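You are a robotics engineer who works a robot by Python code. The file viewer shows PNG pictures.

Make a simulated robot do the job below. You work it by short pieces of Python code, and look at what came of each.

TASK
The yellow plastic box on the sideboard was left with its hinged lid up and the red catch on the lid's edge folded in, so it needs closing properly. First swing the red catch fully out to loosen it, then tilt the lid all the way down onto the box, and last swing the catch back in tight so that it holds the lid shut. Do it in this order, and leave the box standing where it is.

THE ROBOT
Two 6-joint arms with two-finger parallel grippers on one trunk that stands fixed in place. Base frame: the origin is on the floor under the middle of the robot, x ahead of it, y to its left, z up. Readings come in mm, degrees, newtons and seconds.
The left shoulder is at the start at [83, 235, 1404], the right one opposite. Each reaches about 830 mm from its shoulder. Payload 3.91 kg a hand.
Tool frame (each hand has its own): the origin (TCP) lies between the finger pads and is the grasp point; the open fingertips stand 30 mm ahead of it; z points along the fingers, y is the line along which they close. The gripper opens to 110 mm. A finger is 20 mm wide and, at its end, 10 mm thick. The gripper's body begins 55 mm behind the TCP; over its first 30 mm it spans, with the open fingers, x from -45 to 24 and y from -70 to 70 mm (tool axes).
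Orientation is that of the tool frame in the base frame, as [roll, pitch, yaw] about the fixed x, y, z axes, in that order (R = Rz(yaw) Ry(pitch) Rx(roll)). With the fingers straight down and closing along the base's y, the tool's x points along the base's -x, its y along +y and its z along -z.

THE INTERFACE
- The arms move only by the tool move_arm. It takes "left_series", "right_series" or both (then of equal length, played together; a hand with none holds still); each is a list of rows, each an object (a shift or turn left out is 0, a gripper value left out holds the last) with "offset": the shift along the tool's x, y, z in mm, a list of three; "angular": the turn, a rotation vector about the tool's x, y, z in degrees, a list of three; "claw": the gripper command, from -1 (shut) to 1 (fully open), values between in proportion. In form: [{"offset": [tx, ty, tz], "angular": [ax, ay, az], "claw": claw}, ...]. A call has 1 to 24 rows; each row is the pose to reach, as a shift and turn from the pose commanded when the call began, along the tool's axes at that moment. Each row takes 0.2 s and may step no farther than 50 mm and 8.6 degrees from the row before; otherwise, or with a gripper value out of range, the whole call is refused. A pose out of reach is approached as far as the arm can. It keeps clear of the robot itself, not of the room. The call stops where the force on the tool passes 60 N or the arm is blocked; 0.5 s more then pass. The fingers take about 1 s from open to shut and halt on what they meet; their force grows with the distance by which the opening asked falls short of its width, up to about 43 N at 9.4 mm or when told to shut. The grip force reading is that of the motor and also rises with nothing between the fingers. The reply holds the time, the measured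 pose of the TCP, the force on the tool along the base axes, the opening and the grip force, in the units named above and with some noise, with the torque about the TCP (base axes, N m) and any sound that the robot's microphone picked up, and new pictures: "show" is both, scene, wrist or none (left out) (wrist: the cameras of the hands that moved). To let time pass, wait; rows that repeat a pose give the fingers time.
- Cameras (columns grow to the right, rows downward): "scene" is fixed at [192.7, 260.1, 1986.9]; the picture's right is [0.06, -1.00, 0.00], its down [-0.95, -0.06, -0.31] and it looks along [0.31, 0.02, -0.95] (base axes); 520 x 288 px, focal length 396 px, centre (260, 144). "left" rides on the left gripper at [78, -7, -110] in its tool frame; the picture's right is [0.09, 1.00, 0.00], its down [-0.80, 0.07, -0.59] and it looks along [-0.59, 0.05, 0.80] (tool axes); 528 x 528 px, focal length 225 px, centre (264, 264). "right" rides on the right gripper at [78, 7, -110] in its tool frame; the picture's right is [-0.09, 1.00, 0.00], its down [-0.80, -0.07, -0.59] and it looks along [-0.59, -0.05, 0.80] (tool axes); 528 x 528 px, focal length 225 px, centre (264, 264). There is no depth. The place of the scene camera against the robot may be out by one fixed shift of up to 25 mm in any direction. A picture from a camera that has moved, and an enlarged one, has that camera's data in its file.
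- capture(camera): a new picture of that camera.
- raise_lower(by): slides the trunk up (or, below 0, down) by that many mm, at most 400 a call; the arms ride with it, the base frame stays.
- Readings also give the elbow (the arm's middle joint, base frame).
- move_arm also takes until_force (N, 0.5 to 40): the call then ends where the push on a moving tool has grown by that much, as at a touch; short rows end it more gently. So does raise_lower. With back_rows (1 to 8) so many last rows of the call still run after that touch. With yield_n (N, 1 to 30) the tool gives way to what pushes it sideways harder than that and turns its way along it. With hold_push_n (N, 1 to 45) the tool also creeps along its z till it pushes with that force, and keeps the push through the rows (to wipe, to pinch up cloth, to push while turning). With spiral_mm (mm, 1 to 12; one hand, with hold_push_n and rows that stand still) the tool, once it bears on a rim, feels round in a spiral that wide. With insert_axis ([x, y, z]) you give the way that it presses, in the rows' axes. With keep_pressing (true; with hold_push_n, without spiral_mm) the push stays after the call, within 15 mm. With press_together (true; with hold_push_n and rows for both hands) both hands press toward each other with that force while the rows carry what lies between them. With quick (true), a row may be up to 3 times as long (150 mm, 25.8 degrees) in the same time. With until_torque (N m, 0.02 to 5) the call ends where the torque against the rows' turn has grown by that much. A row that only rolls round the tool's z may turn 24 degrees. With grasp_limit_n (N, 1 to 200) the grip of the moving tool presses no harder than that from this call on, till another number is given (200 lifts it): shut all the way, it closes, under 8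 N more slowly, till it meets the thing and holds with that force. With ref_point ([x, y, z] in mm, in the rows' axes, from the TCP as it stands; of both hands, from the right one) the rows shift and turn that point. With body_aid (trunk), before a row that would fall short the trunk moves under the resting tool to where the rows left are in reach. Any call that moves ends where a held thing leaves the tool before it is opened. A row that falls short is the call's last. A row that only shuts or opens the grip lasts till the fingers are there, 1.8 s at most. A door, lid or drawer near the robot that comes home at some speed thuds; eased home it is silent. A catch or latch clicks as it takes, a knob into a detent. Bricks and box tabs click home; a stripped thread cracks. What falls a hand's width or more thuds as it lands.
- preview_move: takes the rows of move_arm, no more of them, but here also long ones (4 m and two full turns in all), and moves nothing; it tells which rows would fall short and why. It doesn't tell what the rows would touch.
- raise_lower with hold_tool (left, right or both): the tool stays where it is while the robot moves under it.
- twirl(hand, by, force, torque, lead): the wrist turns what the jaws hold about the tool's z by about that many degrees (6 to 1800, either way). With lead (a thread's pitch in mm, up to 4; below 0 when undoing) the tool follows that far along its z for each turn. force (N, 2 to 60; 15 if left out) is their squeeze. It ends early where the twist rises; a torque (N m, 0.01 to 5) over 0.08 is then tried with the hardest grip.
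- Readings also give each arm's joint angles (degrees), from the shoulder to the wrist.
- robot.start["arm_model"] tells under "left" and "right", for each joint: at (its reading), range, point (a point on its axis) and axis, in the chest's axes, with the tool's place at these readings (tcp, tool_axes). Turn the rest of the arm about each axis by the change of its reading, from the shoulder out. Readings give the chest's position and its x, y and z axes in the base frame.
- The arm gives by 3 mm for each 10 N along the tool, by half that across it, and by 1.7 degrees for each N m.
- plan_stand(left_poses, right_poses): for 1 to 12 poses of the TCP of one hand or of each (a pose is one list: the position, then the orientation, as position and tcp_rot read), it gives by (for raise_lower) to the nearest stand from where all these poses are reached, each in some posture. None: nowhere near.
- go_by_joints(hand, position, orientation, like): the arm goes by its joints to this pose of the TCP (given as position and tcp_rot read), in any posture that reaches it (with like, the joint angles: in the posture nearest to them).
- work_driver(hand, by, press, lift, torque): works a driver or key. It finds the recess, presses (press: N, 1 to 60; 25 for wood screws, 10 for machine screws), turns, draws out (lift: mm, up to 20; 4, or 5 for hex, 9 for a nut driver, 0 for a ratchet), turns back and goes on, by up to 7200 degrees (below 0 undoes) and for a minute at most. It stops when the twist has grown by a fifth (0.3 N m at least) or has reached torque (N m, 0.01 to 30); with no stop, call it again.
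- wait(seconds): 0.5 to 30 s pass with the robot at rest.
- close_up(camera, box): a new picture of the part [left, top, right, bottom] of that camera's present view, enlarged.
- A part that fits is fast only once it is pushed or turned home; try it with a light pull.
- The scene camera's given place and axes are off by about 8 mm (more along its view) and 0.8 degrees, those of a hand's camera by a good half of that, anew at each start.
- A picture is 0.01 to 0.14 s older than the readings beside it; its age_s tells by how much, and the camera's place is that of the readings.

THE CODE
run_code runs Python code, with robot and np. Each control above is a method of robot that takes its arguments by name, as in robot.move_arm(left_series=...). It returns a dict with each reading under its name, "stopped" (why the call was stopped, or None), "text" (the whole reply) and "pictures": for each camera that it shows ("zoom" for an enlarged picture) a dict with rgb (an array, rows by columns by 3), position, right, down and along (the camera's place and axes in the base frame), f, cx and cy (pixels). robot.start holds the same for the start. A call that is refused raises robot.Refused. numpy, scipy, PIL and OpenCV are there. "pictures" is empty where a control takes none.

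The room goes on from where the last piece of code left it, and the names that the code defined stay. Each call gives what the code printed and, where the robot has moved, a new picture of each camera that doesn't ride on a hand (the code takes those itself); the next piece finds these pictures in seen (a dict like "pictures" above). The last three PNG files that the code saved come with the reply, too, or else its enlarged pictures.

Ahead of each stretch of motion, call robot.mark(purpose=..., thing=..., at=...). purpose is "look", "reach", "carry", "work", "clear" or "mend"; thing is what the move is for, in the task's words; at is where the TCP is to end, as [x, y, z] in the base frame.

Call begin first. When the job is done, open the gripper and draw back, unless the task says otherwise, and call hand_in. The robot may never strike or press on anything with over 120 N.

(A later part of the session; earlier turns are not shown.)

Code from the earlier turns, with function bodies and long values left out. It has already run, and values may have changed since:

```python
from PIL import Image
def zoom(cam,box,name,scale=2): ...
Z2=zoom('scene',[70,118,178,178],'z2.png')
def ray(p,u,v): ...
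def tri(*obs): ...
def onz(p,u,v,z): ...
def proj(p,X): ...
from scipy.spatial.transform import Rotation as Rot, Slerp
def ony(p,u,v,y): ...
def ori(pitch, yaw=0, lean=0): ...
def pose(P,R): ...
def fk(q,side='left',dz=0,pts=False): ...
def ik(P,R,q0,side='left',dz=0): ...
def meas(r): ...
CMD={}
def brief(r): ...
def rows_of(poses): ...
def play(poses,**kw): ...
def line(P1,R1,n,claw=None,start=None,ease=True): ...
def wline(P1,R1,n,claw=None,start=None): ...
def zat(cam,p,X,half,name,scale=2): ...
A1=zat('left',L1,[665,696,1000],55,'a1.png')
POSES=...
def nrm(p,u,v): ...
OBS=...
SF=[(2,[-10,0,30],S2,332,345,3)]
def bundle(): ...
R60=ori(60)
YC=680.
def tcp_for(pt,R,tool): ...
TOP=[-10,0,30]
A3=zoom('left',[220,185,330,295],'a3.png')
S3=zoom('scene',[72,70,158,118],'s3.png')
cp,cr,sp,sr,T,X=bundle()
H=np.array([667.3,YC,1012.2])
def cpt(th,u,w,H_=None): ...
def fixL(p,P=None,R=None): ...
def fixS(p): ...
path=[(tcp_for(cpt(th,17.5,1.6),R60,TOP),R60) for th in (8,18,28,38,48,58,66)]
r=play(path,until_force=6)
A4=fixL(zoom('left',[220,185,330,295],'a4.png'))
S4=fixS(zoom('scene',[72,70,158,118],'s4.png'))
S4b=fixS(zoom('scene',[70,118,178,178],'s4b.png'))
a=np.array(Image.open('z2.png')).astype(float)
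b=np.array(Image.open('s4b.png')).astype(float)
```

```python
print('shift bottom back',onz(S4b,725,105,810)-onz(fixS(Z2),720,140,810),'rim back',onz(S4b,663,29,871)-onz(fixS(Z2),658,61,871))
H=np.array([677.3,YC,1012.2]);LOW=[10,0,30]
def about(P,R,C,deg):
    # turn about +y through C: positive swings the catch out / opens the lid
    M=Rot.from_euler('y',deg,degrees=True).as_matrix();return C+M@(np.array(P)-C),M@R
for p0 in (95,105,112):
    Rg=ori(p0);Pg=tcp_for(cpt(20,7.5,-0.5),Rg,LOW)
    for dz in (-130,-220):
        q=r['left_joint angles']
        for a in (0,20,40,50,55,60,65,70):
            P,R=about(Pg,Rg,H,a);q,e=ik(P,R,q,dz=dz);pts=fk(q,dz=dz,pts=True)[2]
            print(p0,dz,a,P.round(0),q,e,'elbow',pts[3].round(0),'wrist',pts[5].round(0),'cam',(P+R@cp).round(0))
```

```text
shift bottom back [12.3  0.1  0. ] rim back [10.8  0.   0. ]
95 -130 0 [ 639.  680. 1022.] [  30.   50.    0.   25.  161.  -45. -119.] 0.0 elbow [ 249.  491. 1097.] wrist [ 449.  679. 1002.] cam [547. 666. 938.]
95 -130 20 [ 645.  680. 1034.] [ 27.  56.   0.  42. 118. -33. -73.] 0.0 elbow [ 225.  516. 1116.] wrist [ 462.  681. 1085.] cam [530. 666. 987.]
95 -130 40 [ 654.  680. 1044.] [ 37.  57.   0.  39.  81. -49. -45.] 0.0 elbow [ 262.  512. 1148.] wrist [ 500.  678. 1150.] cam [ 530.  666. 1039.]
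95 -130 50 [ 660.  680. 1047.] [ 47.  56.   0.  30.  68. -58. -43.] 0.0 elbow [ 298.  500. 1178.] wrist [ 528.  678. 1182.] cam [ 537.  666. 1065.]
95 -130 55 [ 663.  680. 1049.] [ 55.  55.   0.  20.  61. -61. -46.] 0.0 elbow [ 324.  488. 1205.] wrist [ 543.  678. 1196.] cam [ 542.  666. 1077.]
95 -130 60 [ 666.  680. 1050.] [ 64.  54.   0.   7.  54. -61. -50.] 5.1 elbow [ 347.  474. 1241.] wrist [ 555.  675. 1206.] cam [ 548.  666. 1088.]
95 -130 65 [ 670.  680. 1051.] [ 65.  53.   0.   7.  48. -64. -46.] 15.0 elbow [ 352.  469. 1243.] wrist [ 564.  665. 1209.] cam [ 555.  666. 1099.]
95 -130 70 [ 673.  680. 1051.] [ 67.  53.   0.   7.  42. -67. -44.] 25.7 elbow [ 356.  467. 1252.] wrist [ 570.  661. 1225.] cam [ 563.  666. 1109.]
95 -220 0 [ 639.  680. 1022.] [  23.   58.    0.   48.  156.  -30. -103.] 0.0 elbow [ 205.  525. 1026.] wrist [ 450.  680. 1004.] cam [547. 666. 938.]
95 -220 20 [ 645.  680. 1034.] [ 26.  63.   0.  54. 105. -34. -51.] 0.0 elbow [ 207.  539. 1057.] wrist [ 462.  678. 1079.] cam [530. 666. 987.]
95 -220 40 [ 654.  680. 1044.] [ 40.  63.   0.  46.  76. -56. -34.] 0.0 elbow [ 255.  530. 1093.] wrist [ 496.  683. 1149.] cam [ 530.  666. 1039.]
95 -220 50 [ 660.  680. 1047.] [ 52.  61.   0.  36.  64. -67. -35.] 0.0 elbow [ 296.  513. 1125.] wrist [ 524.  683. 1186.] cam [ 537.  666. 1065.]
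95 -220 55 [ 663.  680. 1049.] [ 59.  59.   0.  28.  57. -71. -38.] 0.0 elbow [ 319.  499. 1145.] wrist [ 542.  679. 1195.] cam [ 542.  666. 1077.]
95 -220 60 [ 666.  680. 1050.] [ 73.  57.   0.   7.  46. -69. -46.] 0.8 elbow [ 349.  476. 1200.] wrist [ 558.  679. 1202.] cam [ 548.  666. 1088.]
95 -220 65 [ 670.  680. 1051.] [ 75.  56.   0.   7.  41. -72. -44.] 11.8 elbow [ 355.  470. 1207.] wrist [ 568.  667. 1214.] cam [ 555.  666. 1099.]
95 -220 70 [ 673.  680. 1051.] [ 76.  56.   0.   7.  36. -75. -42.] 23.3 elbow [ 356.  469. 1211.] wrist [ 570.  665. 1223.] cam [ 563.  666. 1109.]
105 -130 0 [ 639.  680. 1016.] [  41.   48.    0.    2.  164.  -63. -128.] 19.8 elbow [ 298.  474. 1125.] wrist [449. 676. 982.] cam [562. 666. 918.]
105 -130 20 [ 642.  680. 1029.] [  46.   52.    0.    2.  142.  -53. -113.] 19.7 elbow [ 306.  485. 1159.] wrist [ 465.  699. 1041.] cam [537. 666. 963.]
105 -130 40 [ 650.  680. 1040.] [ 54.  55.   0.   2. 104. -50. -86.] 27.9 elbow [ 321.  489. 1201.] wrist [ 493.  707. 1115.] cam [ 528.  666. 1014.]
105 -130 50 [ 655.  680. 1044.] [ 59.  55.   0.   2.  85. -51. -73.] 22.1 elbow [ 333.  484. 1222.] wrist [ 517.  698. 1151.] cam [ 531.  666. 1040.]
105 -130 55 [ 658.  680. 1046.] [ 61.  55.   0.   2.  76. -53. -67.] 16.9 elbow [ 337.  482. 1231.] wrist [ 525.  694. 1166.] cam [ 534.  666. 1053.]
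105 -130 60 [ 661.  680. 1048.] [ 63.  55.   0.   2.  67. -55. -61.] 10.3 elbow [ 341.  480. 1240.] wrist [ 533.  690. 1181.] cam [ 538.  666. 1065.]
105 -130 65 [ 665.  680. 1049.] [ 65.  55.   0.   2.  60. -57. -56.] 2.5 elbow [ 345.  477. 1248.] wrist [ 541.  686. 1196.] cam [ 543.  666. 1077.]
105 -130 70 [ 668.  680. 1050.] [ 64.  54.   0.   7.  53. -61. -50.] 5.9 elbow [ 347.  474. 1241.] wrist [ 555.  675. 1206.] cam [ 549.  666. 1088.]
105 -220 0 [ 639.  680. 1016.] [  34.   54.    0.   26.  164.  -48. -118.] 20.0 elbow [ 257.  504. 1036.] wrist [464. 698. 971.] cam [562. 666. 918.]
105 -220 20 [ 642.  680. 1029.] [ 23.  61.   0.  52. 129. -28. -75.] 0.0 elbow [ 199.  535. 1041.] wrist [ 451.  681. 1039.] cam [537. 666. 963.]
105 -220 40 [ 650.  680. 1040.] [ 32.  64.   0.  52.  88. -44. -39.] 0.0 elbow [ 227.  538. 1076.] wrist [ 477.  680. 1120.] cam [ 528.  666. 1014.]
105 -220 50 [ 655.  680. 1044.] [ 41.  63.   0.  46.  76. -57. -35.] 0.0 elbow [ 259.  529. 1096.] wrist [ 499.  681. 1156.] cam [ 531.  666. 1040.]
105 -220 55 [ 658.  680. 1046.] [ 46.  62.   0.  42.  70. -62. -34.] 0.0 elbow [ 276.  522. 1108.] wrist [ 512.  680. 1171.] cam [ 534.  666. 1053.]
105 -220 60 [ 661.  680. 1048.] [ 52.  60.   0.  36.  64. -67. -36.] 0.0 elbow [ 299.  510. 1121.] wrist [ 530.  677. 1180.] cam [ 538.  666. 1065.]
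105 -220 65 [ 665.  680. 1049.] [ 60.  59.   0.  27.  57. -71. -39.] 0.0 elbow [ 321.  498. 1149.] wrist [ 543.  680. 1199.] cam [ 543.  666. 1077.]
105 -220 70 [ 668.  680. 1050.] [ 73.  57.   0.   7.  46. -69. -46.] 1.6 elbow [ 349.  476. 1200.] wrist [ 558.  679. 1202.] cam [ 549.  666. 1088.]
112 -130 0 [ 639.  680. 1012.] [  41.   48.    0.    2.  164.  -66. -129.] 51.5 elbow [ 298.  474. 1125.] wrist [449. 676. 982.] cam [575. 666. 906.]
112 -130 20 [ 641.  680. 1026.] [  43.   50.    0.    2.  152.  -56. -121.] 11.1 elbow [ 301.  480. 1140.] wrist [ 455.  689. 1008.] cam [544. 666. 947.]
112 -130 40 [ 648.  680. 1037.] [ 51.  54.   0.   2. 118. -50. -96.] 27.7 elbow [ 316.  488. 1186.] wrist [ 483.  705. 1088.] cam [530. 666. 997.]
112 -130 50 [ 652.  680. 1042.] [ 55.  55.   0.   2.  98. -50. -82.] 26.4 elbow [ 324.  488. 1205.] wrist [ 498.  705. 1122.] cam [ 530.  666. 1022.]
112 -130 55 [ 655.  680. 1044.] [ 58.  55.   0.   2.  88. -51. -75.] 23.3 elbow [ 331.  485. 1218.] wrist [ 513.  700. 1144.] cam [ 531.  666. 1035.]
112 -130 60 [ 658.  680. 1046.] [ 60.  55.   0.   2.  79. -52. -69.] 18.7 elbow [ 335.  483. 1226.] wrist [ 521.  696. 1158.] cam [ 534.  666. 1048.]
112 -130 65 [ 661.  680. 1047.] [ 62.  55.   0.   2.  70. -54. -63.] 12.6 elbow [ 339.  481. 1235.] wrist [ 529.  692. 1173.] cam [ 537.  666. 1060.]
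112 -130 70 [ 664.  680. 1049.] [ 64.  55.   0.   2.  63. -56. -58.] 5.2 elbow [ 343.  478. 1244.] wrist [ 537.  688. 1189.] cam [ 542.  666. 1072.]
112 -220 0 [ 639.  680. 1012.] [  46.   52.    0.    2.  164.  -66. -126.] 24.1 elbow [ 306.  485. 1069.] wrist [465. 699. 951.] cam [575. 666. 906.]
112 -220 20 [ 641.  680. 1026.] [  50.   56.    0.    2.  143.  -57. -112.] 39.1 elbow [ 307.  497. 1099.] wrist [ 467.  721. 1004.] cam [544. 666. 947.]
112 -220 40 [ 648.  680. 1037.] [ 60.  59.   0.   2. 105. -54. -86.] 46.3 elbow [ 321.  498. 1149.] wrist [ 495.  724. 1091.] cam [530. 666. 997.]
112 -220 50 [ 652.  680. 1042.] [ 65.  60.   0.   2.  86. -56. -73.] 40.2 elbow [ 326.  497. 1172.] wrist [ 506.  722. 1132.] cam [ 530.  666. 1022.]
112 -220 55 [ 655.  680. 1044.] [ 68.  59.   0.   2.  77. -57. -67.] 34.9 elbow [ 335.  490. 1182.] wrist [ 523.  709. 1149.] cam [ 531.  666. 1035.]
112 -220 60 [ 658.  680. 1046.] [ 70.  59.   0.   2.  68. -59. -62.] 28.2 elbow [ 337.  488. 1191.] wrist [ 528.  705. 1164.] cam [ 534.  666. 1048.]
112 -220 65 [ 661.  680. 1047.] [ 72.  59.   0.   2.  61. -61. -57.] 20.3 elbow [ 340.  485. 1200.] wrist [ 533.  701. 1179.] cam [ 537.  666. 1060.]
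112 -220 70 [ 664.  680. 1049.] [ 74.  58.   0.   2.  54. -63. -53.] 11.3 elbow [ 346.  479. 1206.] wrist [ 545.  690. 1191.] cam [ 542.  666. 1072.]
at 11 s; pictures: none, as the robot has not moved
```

```python
Rg=ori(92);Pg=tcp_for(cpt(20,7.5,-0.5),Rg,LOW)
TIP=[0,0,30]
t0=CMD['P']+CMD['R']@TIP;t3=Pg+Rg@TIP+[-5,0,0]
t1=t0+[-28,0,2];t2=t3+[-18,0,0]
def bez(a,b,c,d,s): return (1-s)**3*a+3*s*(1-s)**2*b+3*s*s*(1-s)*c+s**3*d
path=[];n=10
for i in range(1,n+1):
    s=i/n;R=ori(60+32*(3*s*s-2*s**3));t=bez(t0,t1,t2,t3,s)
    path.append((tcp_for(t,R,TIP),R,-1 if i<2 else 0.15));print(t.round(1))
pv=robot.preview_move(left_series=rows_of(path))['text'];print(pv)
if 'every row' in pv:
    robot.mark(purpose='mend',thing='red catch',at=[float(x) for x in Pg])
    r=play(path)
    A5=fixL(zoom('left',[215,180,335,300],'a5.png'))
    S5=fixS(zoom('scene',[72,70,158,118],'s5.png'))
```

```text
[ 649.6  680.  1020.8]
[ 645.   680.  1021.4]
[ 642.6  680.  1021.9]
[ 642.2  680.  1022.5]
[ 643.4  680.  1023. ]
[ 646.   680.  1023.4]
[ 649.8  680.  1023.8]
[ 654.3  680.  1024.1]
[ 659.4  680.  1024.2]
[ 664.7  680.  1024.3]
every row is in reach
{'t': 13.1, 'stopped': None, 'left_position': [634.4, 680.2, 1025.2], 'left_tcp_rot': [7.6, 88.3, 7.5], 'left_wrist_force': [0.3, -0.1, -0.2], 'left_moment': [0.01, -0.01, -0.01], 'left_grip_width': 63.2, 'left_grasp_force': 0.0, 'left_joint angles': [24.4, 52.4, 0.0, 36.1, 158.1, -37.8, -112.5], 'chest position': [5.7, 3.5, 1274.9]}
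["left joints allow a turn about the tool's z of: [60.0, -280.0]"] cmd [ 634.8  680.  1023.2]
a5.png {'position': array([529.4, 674.2, 943.9]), 'right': array([ 0.0049,  0.9965, -0.0835]), 'down': array([-0.6187,  0.0686,  0.7827]), 'along': array([0.7856, 0.0479, 0.6169]), 'f': 990.7, 'cx': 215.6, 'cy': 369.6, 'age_s': 0.031, 'scale': 2} (528, 528, 3)
s5.png {'position': array([ 192.7,  260.1, 1986.9]), 'right': array([ 0.0625, -0.998 ,  0.    ]), 'down': array([-0.9485, -0.0594, -0.3112]), 'along': array([ 0.3106,  0.0194, -0.9504]), 'f': 2373.8, 'cx': 1130.0, 'cy': 444.0, 'age_s': 0.09, 'scale': 2} (288, 520, 3)
at 13 s; pictures: scene, a5.png, s5.png
```

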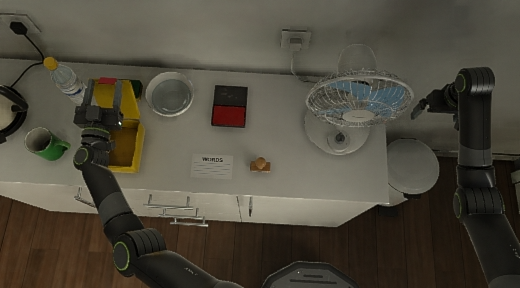

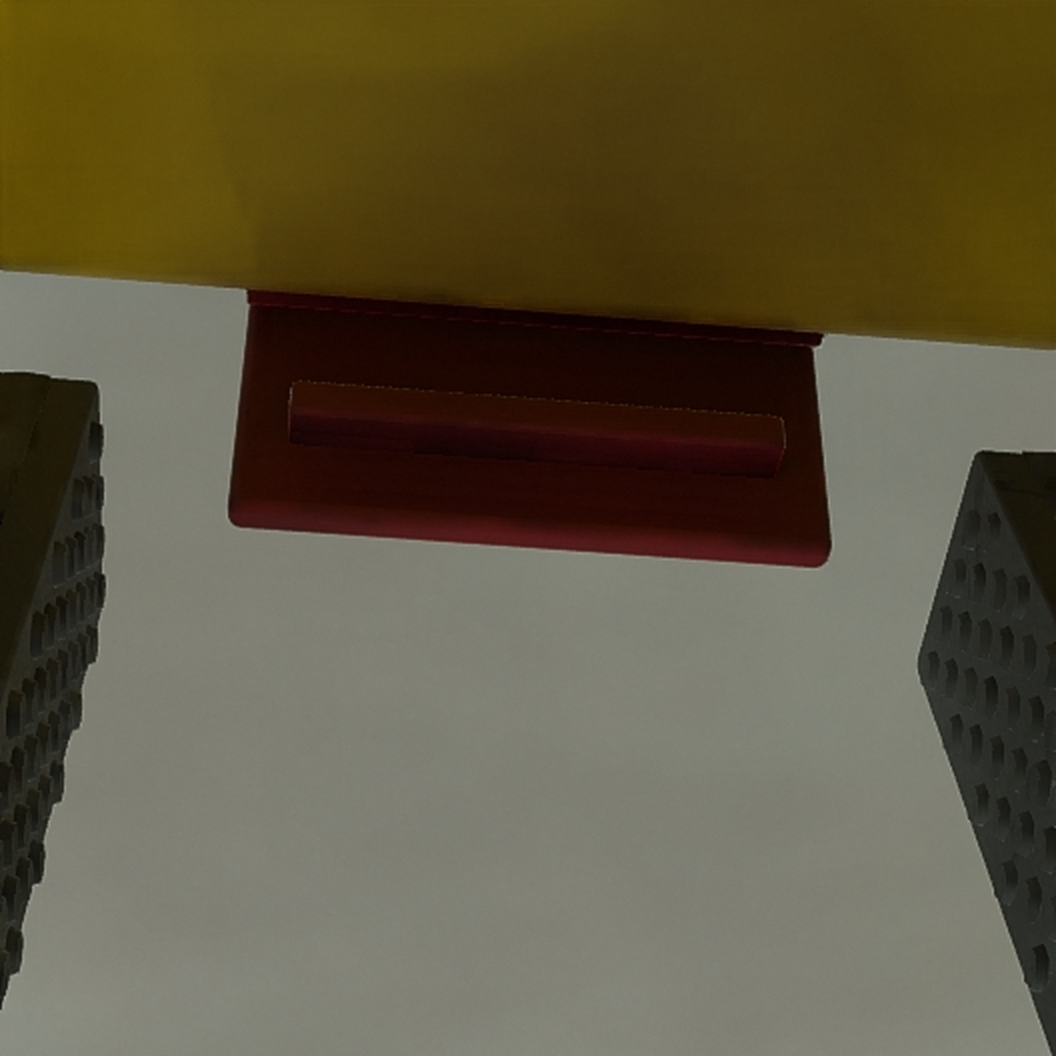

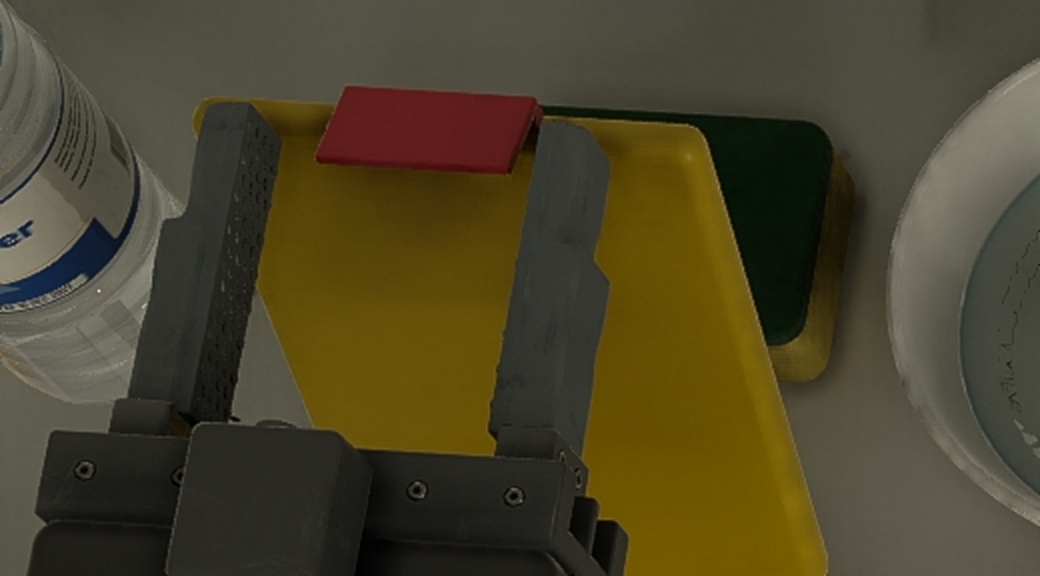

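```python
print('tip-',tri((A5,232,525),(S5,511,169)),'tip+',tri((A5,825,566),(S5,317,159)))
for t in ([10,31.6,30],[-10,31.6,30],[10,-31.6,30],[-10,-31.6,30]):
    W=CMD['P']+CMD['R']@t;print(t,W.round(1),proj(A5,W).round(),proj(S5,W).round())
for n in ('tipO','tipO+','ribT','ribB','barP','back'):
    W=X[n]+[11.3,0,0];print(n,proj(A5,W).round(),proj(S5,W).round())
print('lid edge',ony(A5,248,289,658.3), tri((A5,248,289),(A4,236,385)))
print('barrel end centre',ony(S5,538,117,658.3),ony(S5,543,112,658.3),ony(S5,537,128,658.3))
# side profile from the first oblique view (before the slide)
A1f=fixL(A1,*T[1])
for n,uv in [('barrel back',(285,625)),('barrel end front',(303,628)),('plate back outer',(280,652)),('lid edge',(287,612)),('tip outer',(366,724))]: print(n,ony(A1f,*uv,658.2))
Image.open('a1.png').crop((250,580,430,740)).resize((900,800),Image.BICUBIC).point(lambda v:min(255,v*2)).save('c.png')
```

```text
tip- (array([ 659.4,  658.4, 1022.2]), [0.2, 0.2]) tip+ (array([ 659.3,  701.8, 1022.1]), [0.4, 0.4])
[10, 31.6, 30] [ 665.1  711.6 1014.3] [971. 445.] [293. 149.]
[-10, 31.6, 30] [ 664.4  711.6 1034.3] [909. 670.] [259. 111.]
[10, -31.6, 30] [ 665.1  648.4 1014.3] [103. 380.] [572. 165.]
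[-10, -31.6, 30] [ 664.4  648.4 1034.3] [106. 615.] [543. 127.]
tipO [236. 545.] [509. 169.]
tipO+ [823. 586.] [317. 157.]
ribT [298. 422.] [507. 166.]
ribB [294. 463.] [502. 160.]
barP [253. 321.] [536. 117.]
back [262. 305.] [536.  96.]
lid edge [ 669.5  658.3 1008.5] (array([ 673.9,  658.4, 1010.6]), [0.3, 0.3])
barrel end centre [ 677.   658.3 1013.5] [ 679.4  658.3 1011.3] [ 674.5  658.3 1013. ]
barrel back [ 668.7  658.2 1012.4]
barrel end front [ 664.1  658.2 1012.9]
plate back outer [ 669.2  658.2 1015.5]
lid edge [ 668.6  658.2 1010.9]
tip outer [ 647.1  658.2 1023.5]
at 13 s; pictures: c.png
```

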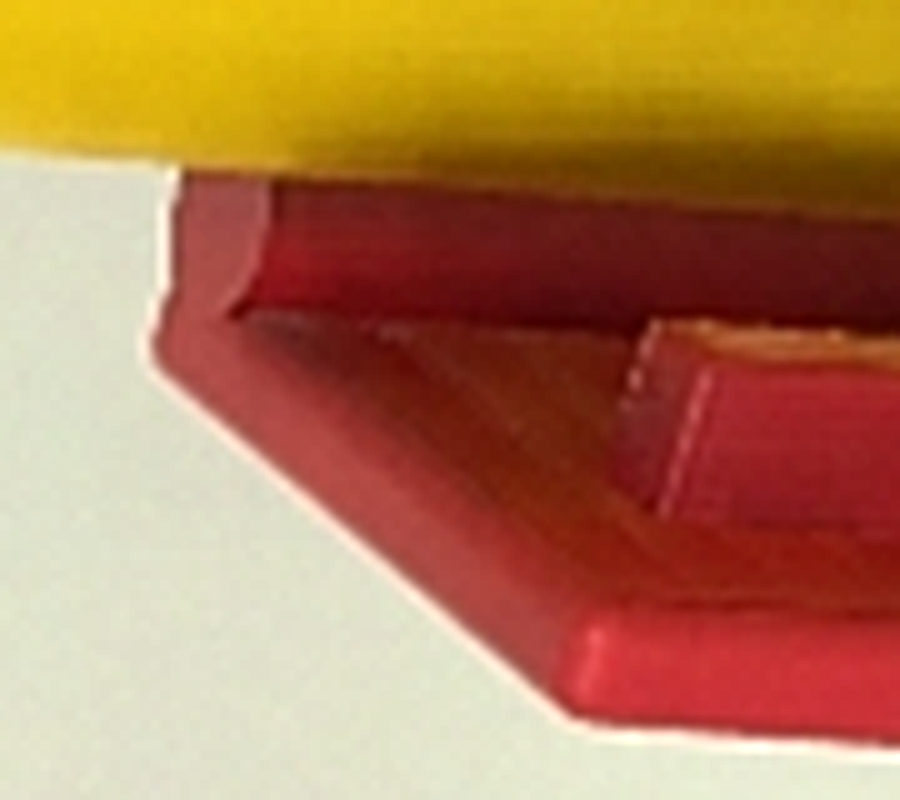

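```python
H=np.array([678.3,YC,1011.2])
Pg=tcp_for(cpt(20,7.5,-0.3),Rg,LOW)
robot.mark(purpose='reach',thing='red catch',at=[float(x) for x in Pg])
r=play([(Pg,Rg,0.15),(Pg,Rg,-1)],grasp_limit_n=20)
robot.mark(purpose='work',thing='red catch',at=[float(x) for x in about(Pg,Rg,H,47)[0]])
if 38<r['left_grip_width']<47:
    r=play([about(Pg,Rg,H,a) for a in (2,5,8,11,14)])
A6=fixL(zoom('left',[215,180,335,300],'a6.png'))
S6=fixS(zoom('scene',[72,70,158,118],'s6.png'))
S6b=fixS(zoom('scene',[70,118,178,178],'s6b.png'))
```

```text
{'t': 15.6, 'stopped': None, 'left_position': [639.1, 680.0, 1024.0], 'left_tcp_rot': [-1.8, 88.1, -2.1], 'left_wrist_force': [0.6, 0.3, -0.1], 'left_moment': [0.05, 0.03, -0.05], 'left_grip_width': 43.0, 'left_grasp_force': 21.8, 'left_joint angles': [26.1, 51.9, 0.0, 33.6, 157.2, -39.1, -112.6], 'chest position': [5.8, 3.5, 1274.9]}
["left joints allow a turn about the tool's z of: [60.0, -280.0]"] cmd [ 640.8  680.  1022.4]
{'t': 17.1, 'stopped': None, 'left_position': [644.0, 680.9, 1030.5], 'left_tcp_rot': [-179.5, 78.1, -179.4], 'left_wrist_force': [0.3, -0.7, 3.0], 'left_moment': [0.01, -0.13, -0.04], 'left_grip_width': 43.0, 'left_grasp_force': 20.8, 'left_joint angles': [24.7, 55.7, 0.0, 43.3, 126.1, -31.6, -80.2], 'chest position': [5.4, 1.3, 1275.2]}
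["left joints allow a turn about the tool's z of: [90.0, -250.0]"] cmd [ 644.6  680.  1031.2]
a6.png {'position': array([520.9, 672.9, 979.1]), 'right': array([-0.0206,  0.9959, -0.0886]), 'down': array([-0.4184,  0.0719,  0.9054]), 'along': array([0.908 , 0.0557, 0.4152]), 'f': 990.7, 'cx': 215.6, 'cy': 369.6, 'age_s': 0.036, 'scale': 2} (528, 528, 3)
s6.png {'position': array([ 192.7,  260.1, 1986.9]), 'right': array([ 0.0625, -0.998 ,  0.    ]), 'down': array([-0.9485, -0.0594, -0.3112]), 'along': array([ 0.3106,  0.0194, -0.9504]), 'f': 2373.8, 'cx': 1130.0, 'cy': 444.0, 'age_s': 0.095, 'scale': 2} (288, 520, 3)
s6b.png {'position': array([ 192.7,  260.1, 1986.9]), 'right': array([ 0.0625, -0.998 ,  0.    ]), 'down': array([-0.9485, -0.0594, -0.3112]), 'along': array([ 0.3106,  0.0194, -0.9504]), 'f': 1899.1, 'cx': 912.8, 'cy': 124.8, 'age_s': 0.095, 'scale': 2} (288, 520, 3)
at 17 s; pictures: scene, a6.png, s6.png, s6b.png
```

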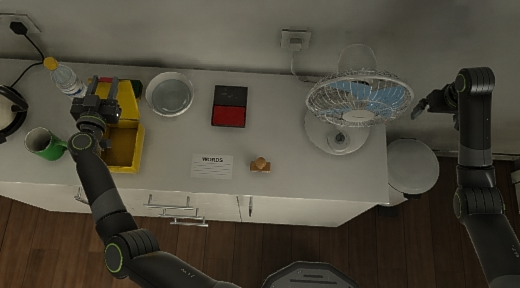

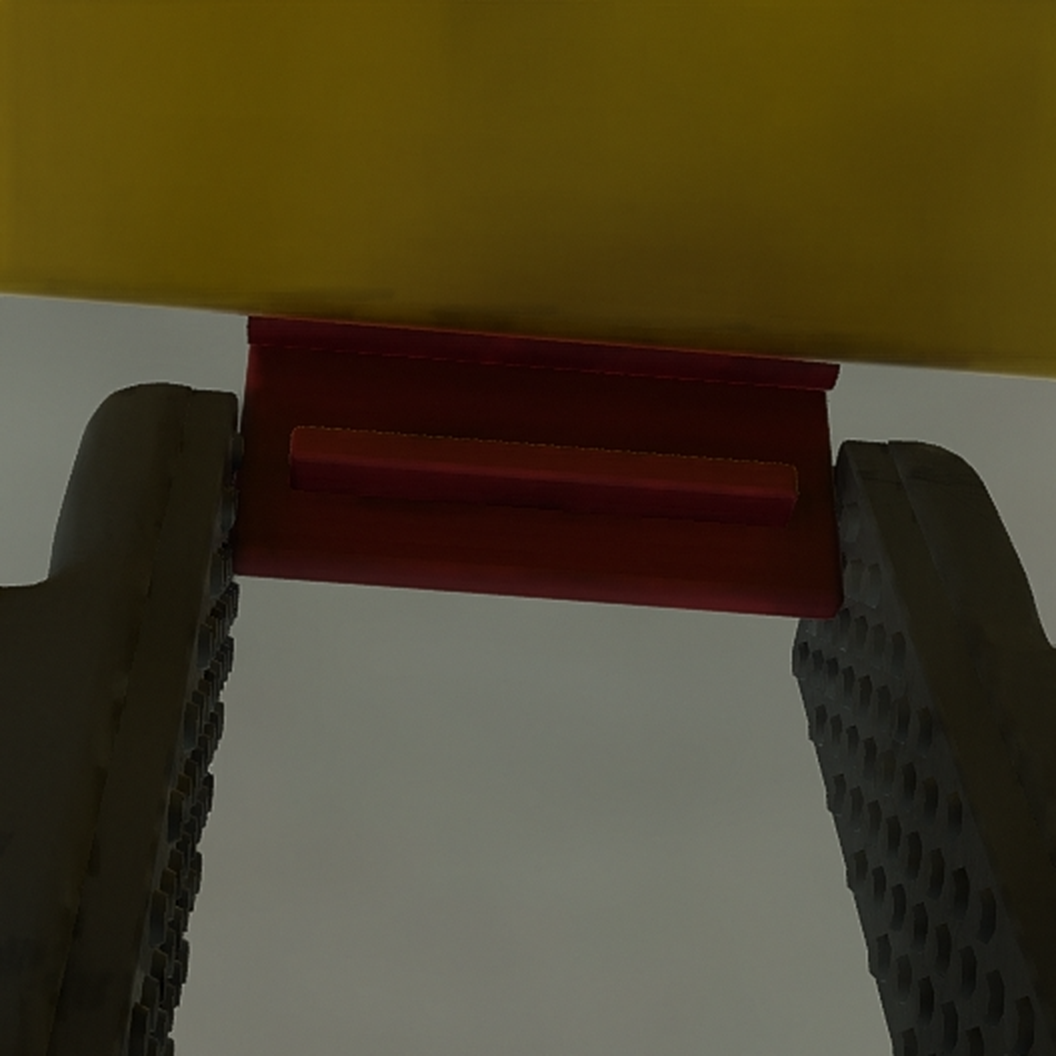

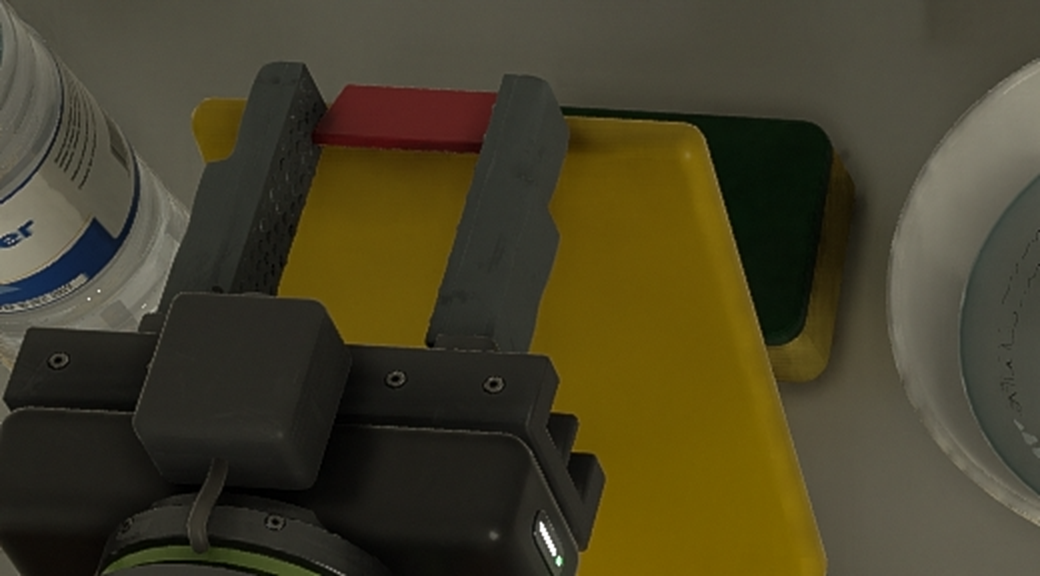

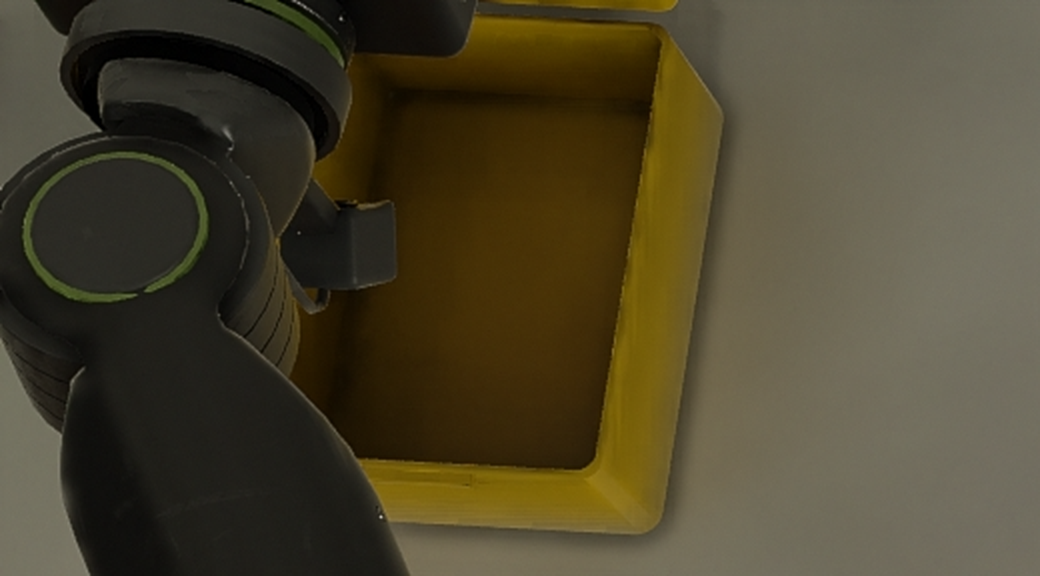

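```python
Pa,Ra=CMD['P'].copy(),CMD['R'].copy()
H1=H+[1.2,0,0]
r=play([about(Pa,Ra,H1,a) for a in (3,7,12,17,22,27,31,34)],until_force=10)
def look(k):
    A=fixL(zoom('left',[215,180,335,300],f'a{k}.png'))
    S=fixS(zoom('scene',[72,66,158,114],f's{k}.png'))
    Sb=fixS(zoom('scene',[70,118,178,178],f's{k}b.png'))
    return A,S,Sb
def zoom(cam,box,name,scale=2):
    p=robot.close_up(camera=cam,box=box)['pictures']['zoom']
    im=Image.fromarray(p['rgb']); im=im.resize((int(im.width*scale),int(im.height*scale)),Image.LANCZOS).point(lambda v:255*(v/255)**0.7); im.save(name)
    p=dict(p); p['scale']=scale
    return p
A7,S7,S7b=look(7)
```

```text
{'t': 19.1, 'stopped': None, 'left_position': [661.9, 680.1, 1048.2], 'left_tcp_rot': [180.0, 43.9, 179.8], 'left_wrist_force': [0.2, 0.6, 2.6], 'left_moment': [-0.04, -0.05, -0.02], 'left_grip_width': 43.0, 'left_grasp_force': 20.2, 'left_joint angles': [45.8, 56.7, 0.0, 32.3, 67.3, -59.4, -41.2], 'chest position': [5.9, 1.6, 1274.6]}
["left joints allow a turn about the tool's z of: [130.0, -210.0]"] cmd [ 661.8  680.  1047.2]
at 19 s; pictures: scene, a7.png, s7.png, s7b.png
```

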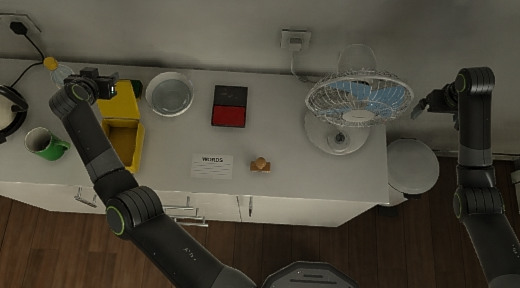

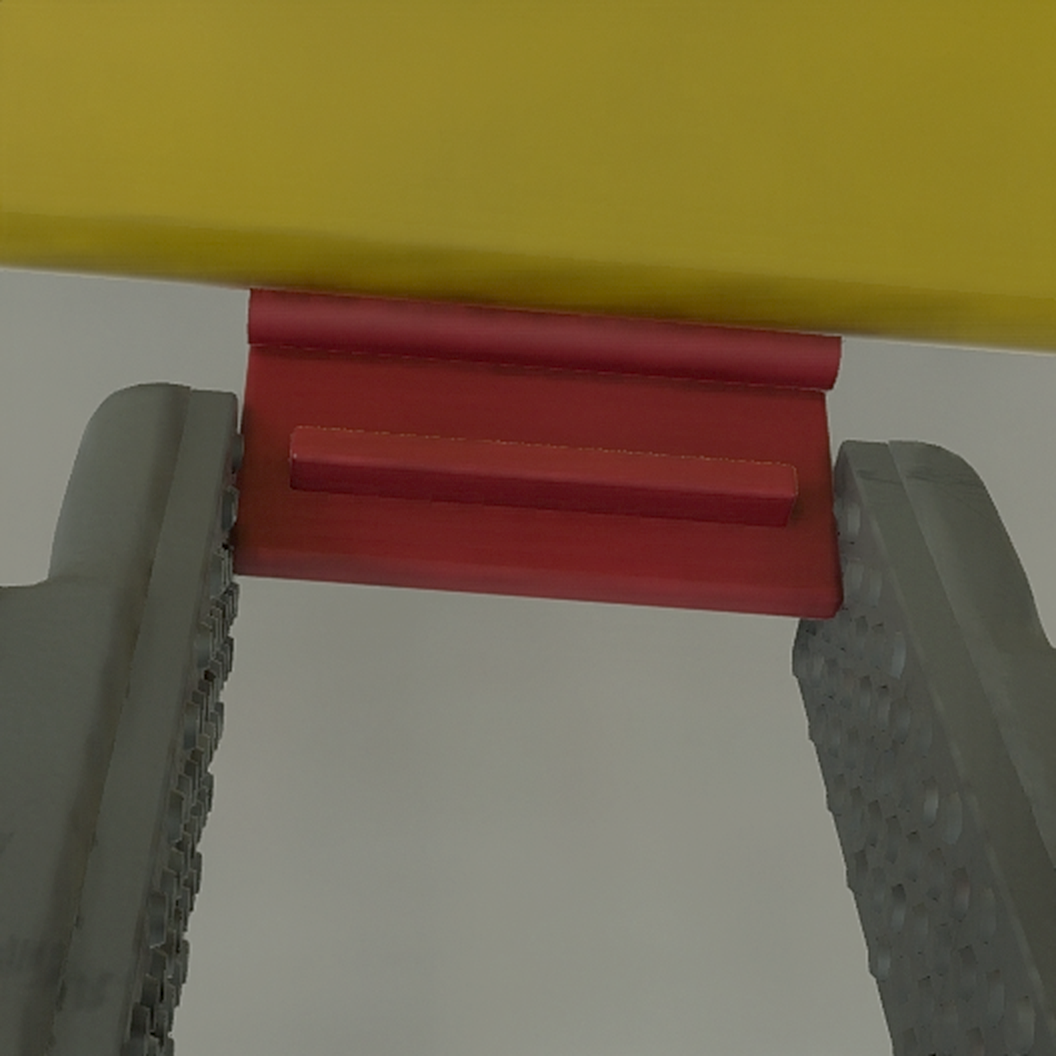

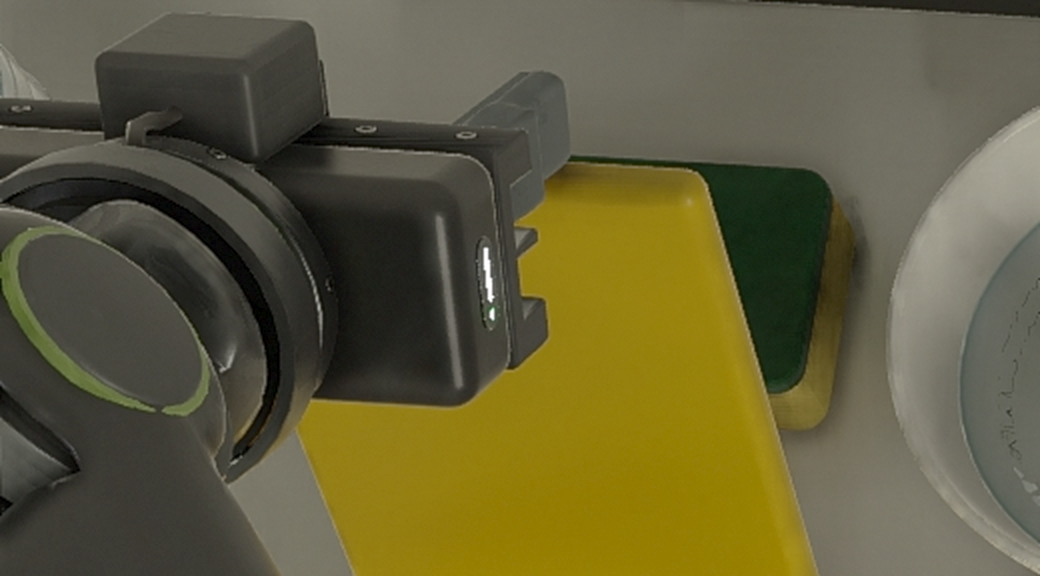

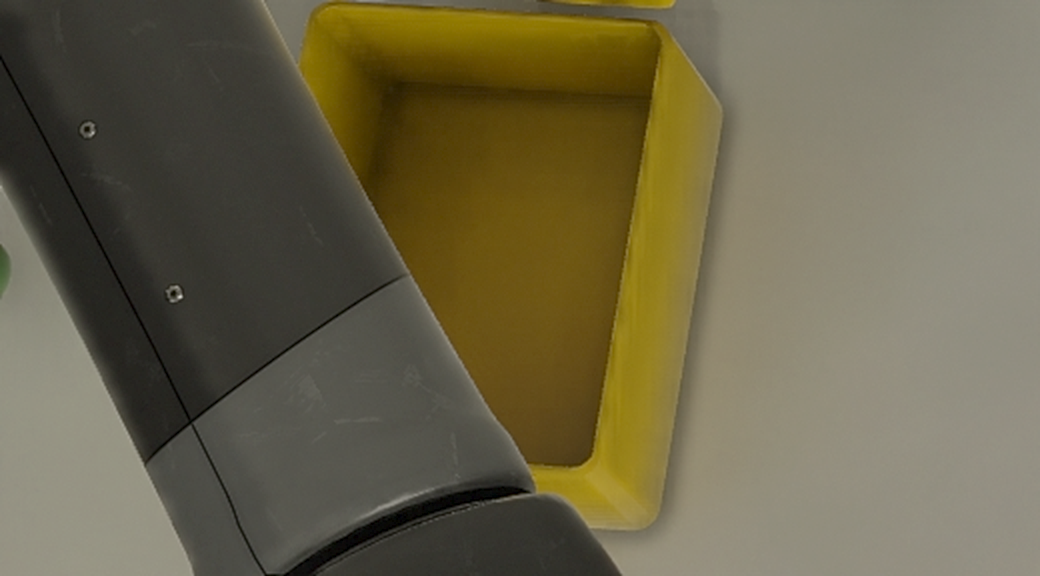

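```python
H=np.array([679.3,YC,1011.0])
Rg=ori(93);Pg=tcp_for([683.5,YC,1020.5],Rg,LOW)
c0=CMD['P']+CMD['R']@LOW;c1=Pg+Rg@LOW
path=[(CMD['P'],CMD['R'],0.02)]+[(tcp_for(c,R,LOW),R,0.02) for c,R,_ in line(c1,Rg,8,start=(c0,CMD['R']))]
pv=robot.preview_move(left_series=rows_of(path))['text'];print(pv)
if 'every row' in pv:
    robot.mark(purpose='reach',thing='red catch',at=[float(x) for x in Pg])
    r=play(path)
    A8,S8,S8b=look(8)
    for u,w in ((22,1.6),(22,4.2),(2.2,1.6)):
        print(u,w,[(proj(A8,cpt(68,u,w)+[0,d,0]).round(),proj(S8,cpt(68,u,w)+[0,d,0]).round()) for d in (-22,22)])
```

```text
every row is in reach
{'t': 22.6, 'stopped': None, 'left_position': [650.5, 678.9, 1029.1], 'left_tcp_rot': [3.6, 87.0, 3.4], 'left_wrist_force': [0.5, -0.2, 0.1], 'left_moment': [-0.02, -0.01, 0.02], 'left_grip_width': 56.0, 'left_grasp_force': 0.0, 'left_joint angles': [30.0, 51.0, 0.0, 28.6, 156.7, -41.3, -114.6], 'chest position': [5.8, 3.2, 1273.8]}
["left joints allow a turn about the tool's z of: [50.0, -280.0]"] cmd [ 653.   680.  1028.9]
22 1.6 [(array([222., 609.]), array([509., 144.])), (array([832., 652.]), array([312., 133.]))]
22 4.2 [(array([224., 601.]), array([510., 132.])), (array([824., 643.]), array([313., 121.]))]
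2.2 1.6 [(array([236., 327.]), array([541., 153.])), (array([871., 376.]), array([348., 142.]))]
at 23 s; pictures: scene, a8.png, s8.png, s8b.png
```

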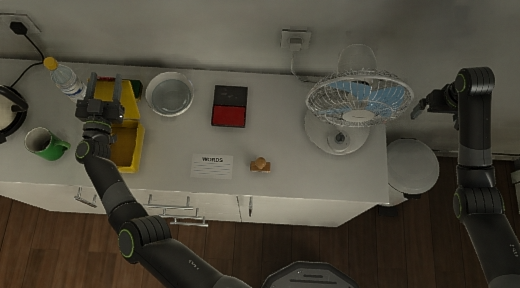

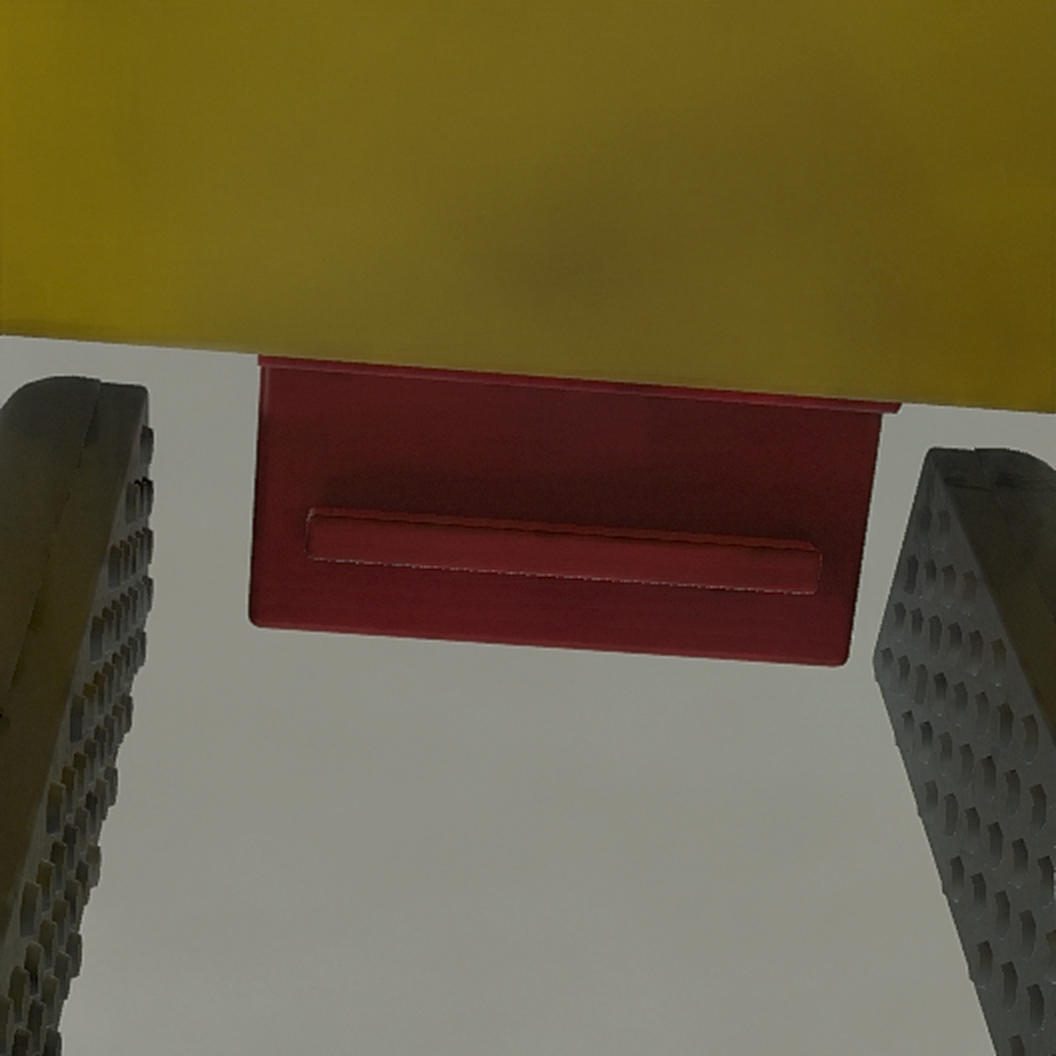

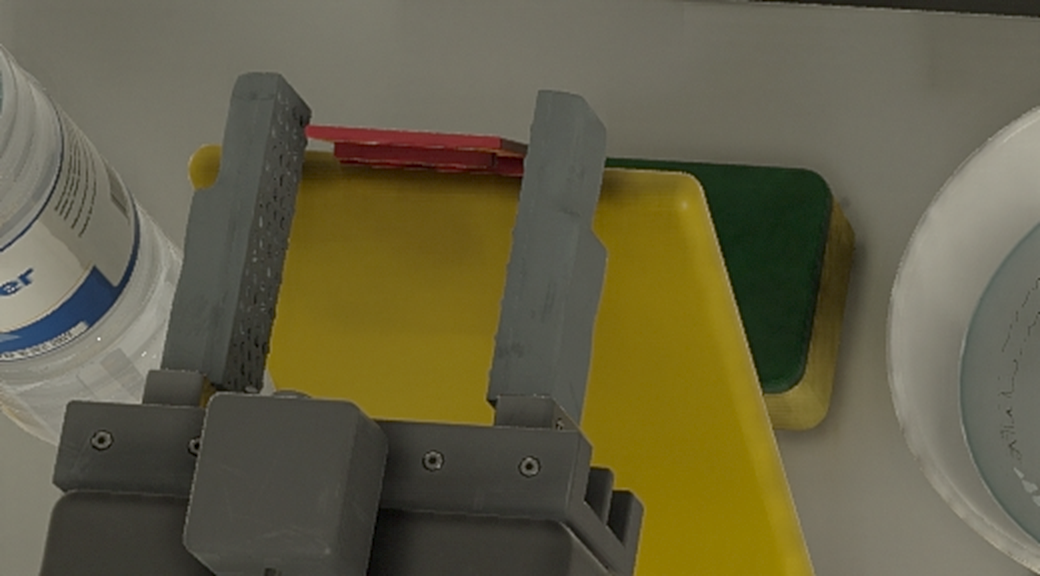

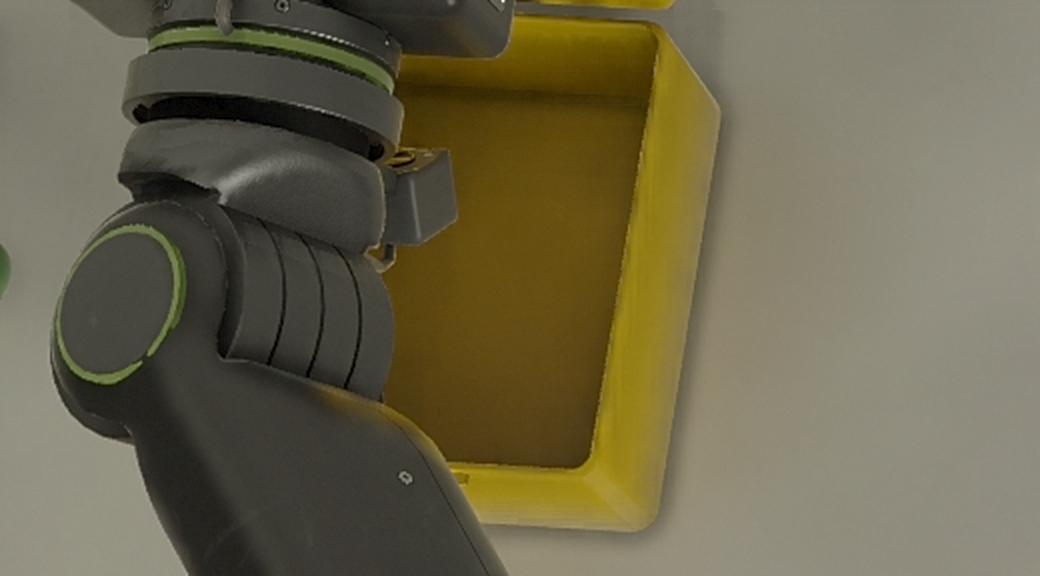

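```python
import cv2
YC=681.4;H=np.array([678.8,YC,1011.3]);Pg=CMD['P']+[0,1.4,0]
r=play([(Pg,Rg,0.02),(Pg,Rg,-1)],grasp_limit_n=6)
def grab():
    s=robot.close_up(camera='scene',box=[70,118,178,178])['pictures']['zoom']['rgb'].astype(np.float32)
    a=robot.close_up(camera='left',box=[215,180,335,300])['pictures']['zoom']['rgb'].astype(np.float32)
    yel=((s[...,0]-s[...,2])/(s[...,0]+s[...,2]+5)>0.4).astype(np.float32)
    red=((a[...,0]-a[...,1])/(a[...,0]+a[...,1]+5)>0.25)[:,200:340]
    rows=np.where(red.mean(1)>0.5)[0]
    return yel,(rows.min(),rows.max())
Y0,RR0=grab()
def check():
    y,rr=grab();m=cv2.matchTemplate(y[:130,310:390],Y0[15:85,335:375],cv2.TM_SQDIFF);l=cv2.minMaxLoc(m)[2]
    return (l[0]-25,l[1]-15),(int(rr[0]-RR0[0]),int(rr[1]-RR0[1]))
robot.mark(purpose='work',thing='red catch',at=[float(x) for x in about(Pg,Rg,H,44)[0]])
ang=0
for a1 in (11,21,30,38,45):
    r=play([about(Pg,Rg,H,a) for a in np.linspace(ang,a1,4)[1:]]);ang=a1
    b,s=check();print('==>',a1,'box px',b,'catch px',s)
    if abs(b[1])>4 or abs(s[1])>3: break
A9,S9,S9b=look(9)
```

```text
{'t': 24.7, 'stopped': None, 'left_position': [652.1, 679.6, 1028.1], 'left_tcp_rot': [-1.2, 86.8, -1.4], 'left_wrist_force': [-0.2, 0.8, 0.4], 'left_moment': [0.03, -0.02, -0.04], 'left_grip_width': 43.6, 'left_grasp_force': 5.2, 'left_joint angles': [30.3, 51.0, 0.0, 27.9, 157.0, -41.7, -114.7], 'chest position': [6.0, 3.1, 1273.8]}
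["left joints allow a turn about the tool's z of: [50.0, -280.0]"] cmd [ 653.   681.4 1028.9]
{'t': 25.9, 'stopped': None, 'left_position': [655.2, 680.3, 1033.2], 'left_tcp_rot': [179.4, 82.2, 179.5], 'left_wrist_force': [0.7, -0.8, -0.3], 'left_moment': [0.0, -0.02, 0.08], 'left_grip_width': 43.6, 'left_grasp_force': 5.2, 'left_joint angles': [27.8, 54.0, 0.0, 38.0, 134.2, -33.1, -90.7], 'chest position': [5.9, 3.2, 1273.8]}
["left joints allow a turn about the tool's z of: [80.0, -260.0]"] cmd [ 656.9  681.4 1033.5]
==> 11 box px (0, 0) catch px (-7, 0)
{'t': 26.9, 'stopped': None, 'left_position': [659.1, 680.0, 1038.1], 'left_tcp_rot': [179.7, 71.9, 179.9], 'left_wrist_force': [0.8, 0.6, 0.4], 'left_moment': [-0.04, 0.0, -0.06], 'left_grip_width': 43.6, 'left_grasp_force': 4.9, 'left_joint angles': [29.7, 55.9, 0.0, 41.2, 108.9, -34.7, -66.6], 'chest position': [5.9, 3.1, 1273.8]}
["left joints allow a turn about the tool's z of: [100.0, -240.0]"] cmd [ 661.   681.4 1037. ]
==> 21 box px (1, -4) catch px (-14, 0)
{'t': 27.8, 'stopped': None, 'left_position': [664.5, 680.7, 1039.3], 'left_tcp_rot': [-179.5, 63.1, -179.8], 'left_wrist_force': [0.1, 0.0, 0.4], 'left_moment': [0.07, 0.0, -0.05], 'left_grip_width': 43.6, 'left_grasp_force': 5.1, 'left_joint angles': [33.9, 56.5, 0.0, 39.7, 92.4, -41.3, -53.5], 'chest position': [6.3, 3.2, 1273.8]}
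["left joints allow a turn about the tool's z of: [110.0, -220.0]"] cmd [ 665.3  681.4 1039.4]
==> 30 box px (0, -3) catch px (-19, 1)
{'t': 28.8, 'stopped': None, 'left_position': [669.3, 680.3, 1042.2], 'left_tcp_rot': [180.0, 55.0, 179.7], 'left_wrist_force': [0.7, 0.0, -1.0], 'left_moment': [-0.03, 0.01, 0.0], 'left_grip_width': 43.6, 'left_grasp_force': 5.5, 'left_joint angles': [39.6, 56.5, 0.0, 36.0, 80.1, -48.8, -46.9], 'chest position': [7.4, 3.3, 1275.0]}
["left joints allow a turn about the tool's z of: [120.0, -220.0]"] cmd [ 669.3  681.4 1041.1]
==> 38 box px (0, -7) catch px (-27, 1)
at 29 s; pictures: scene, a9.png, s9.png, s9b.png
```

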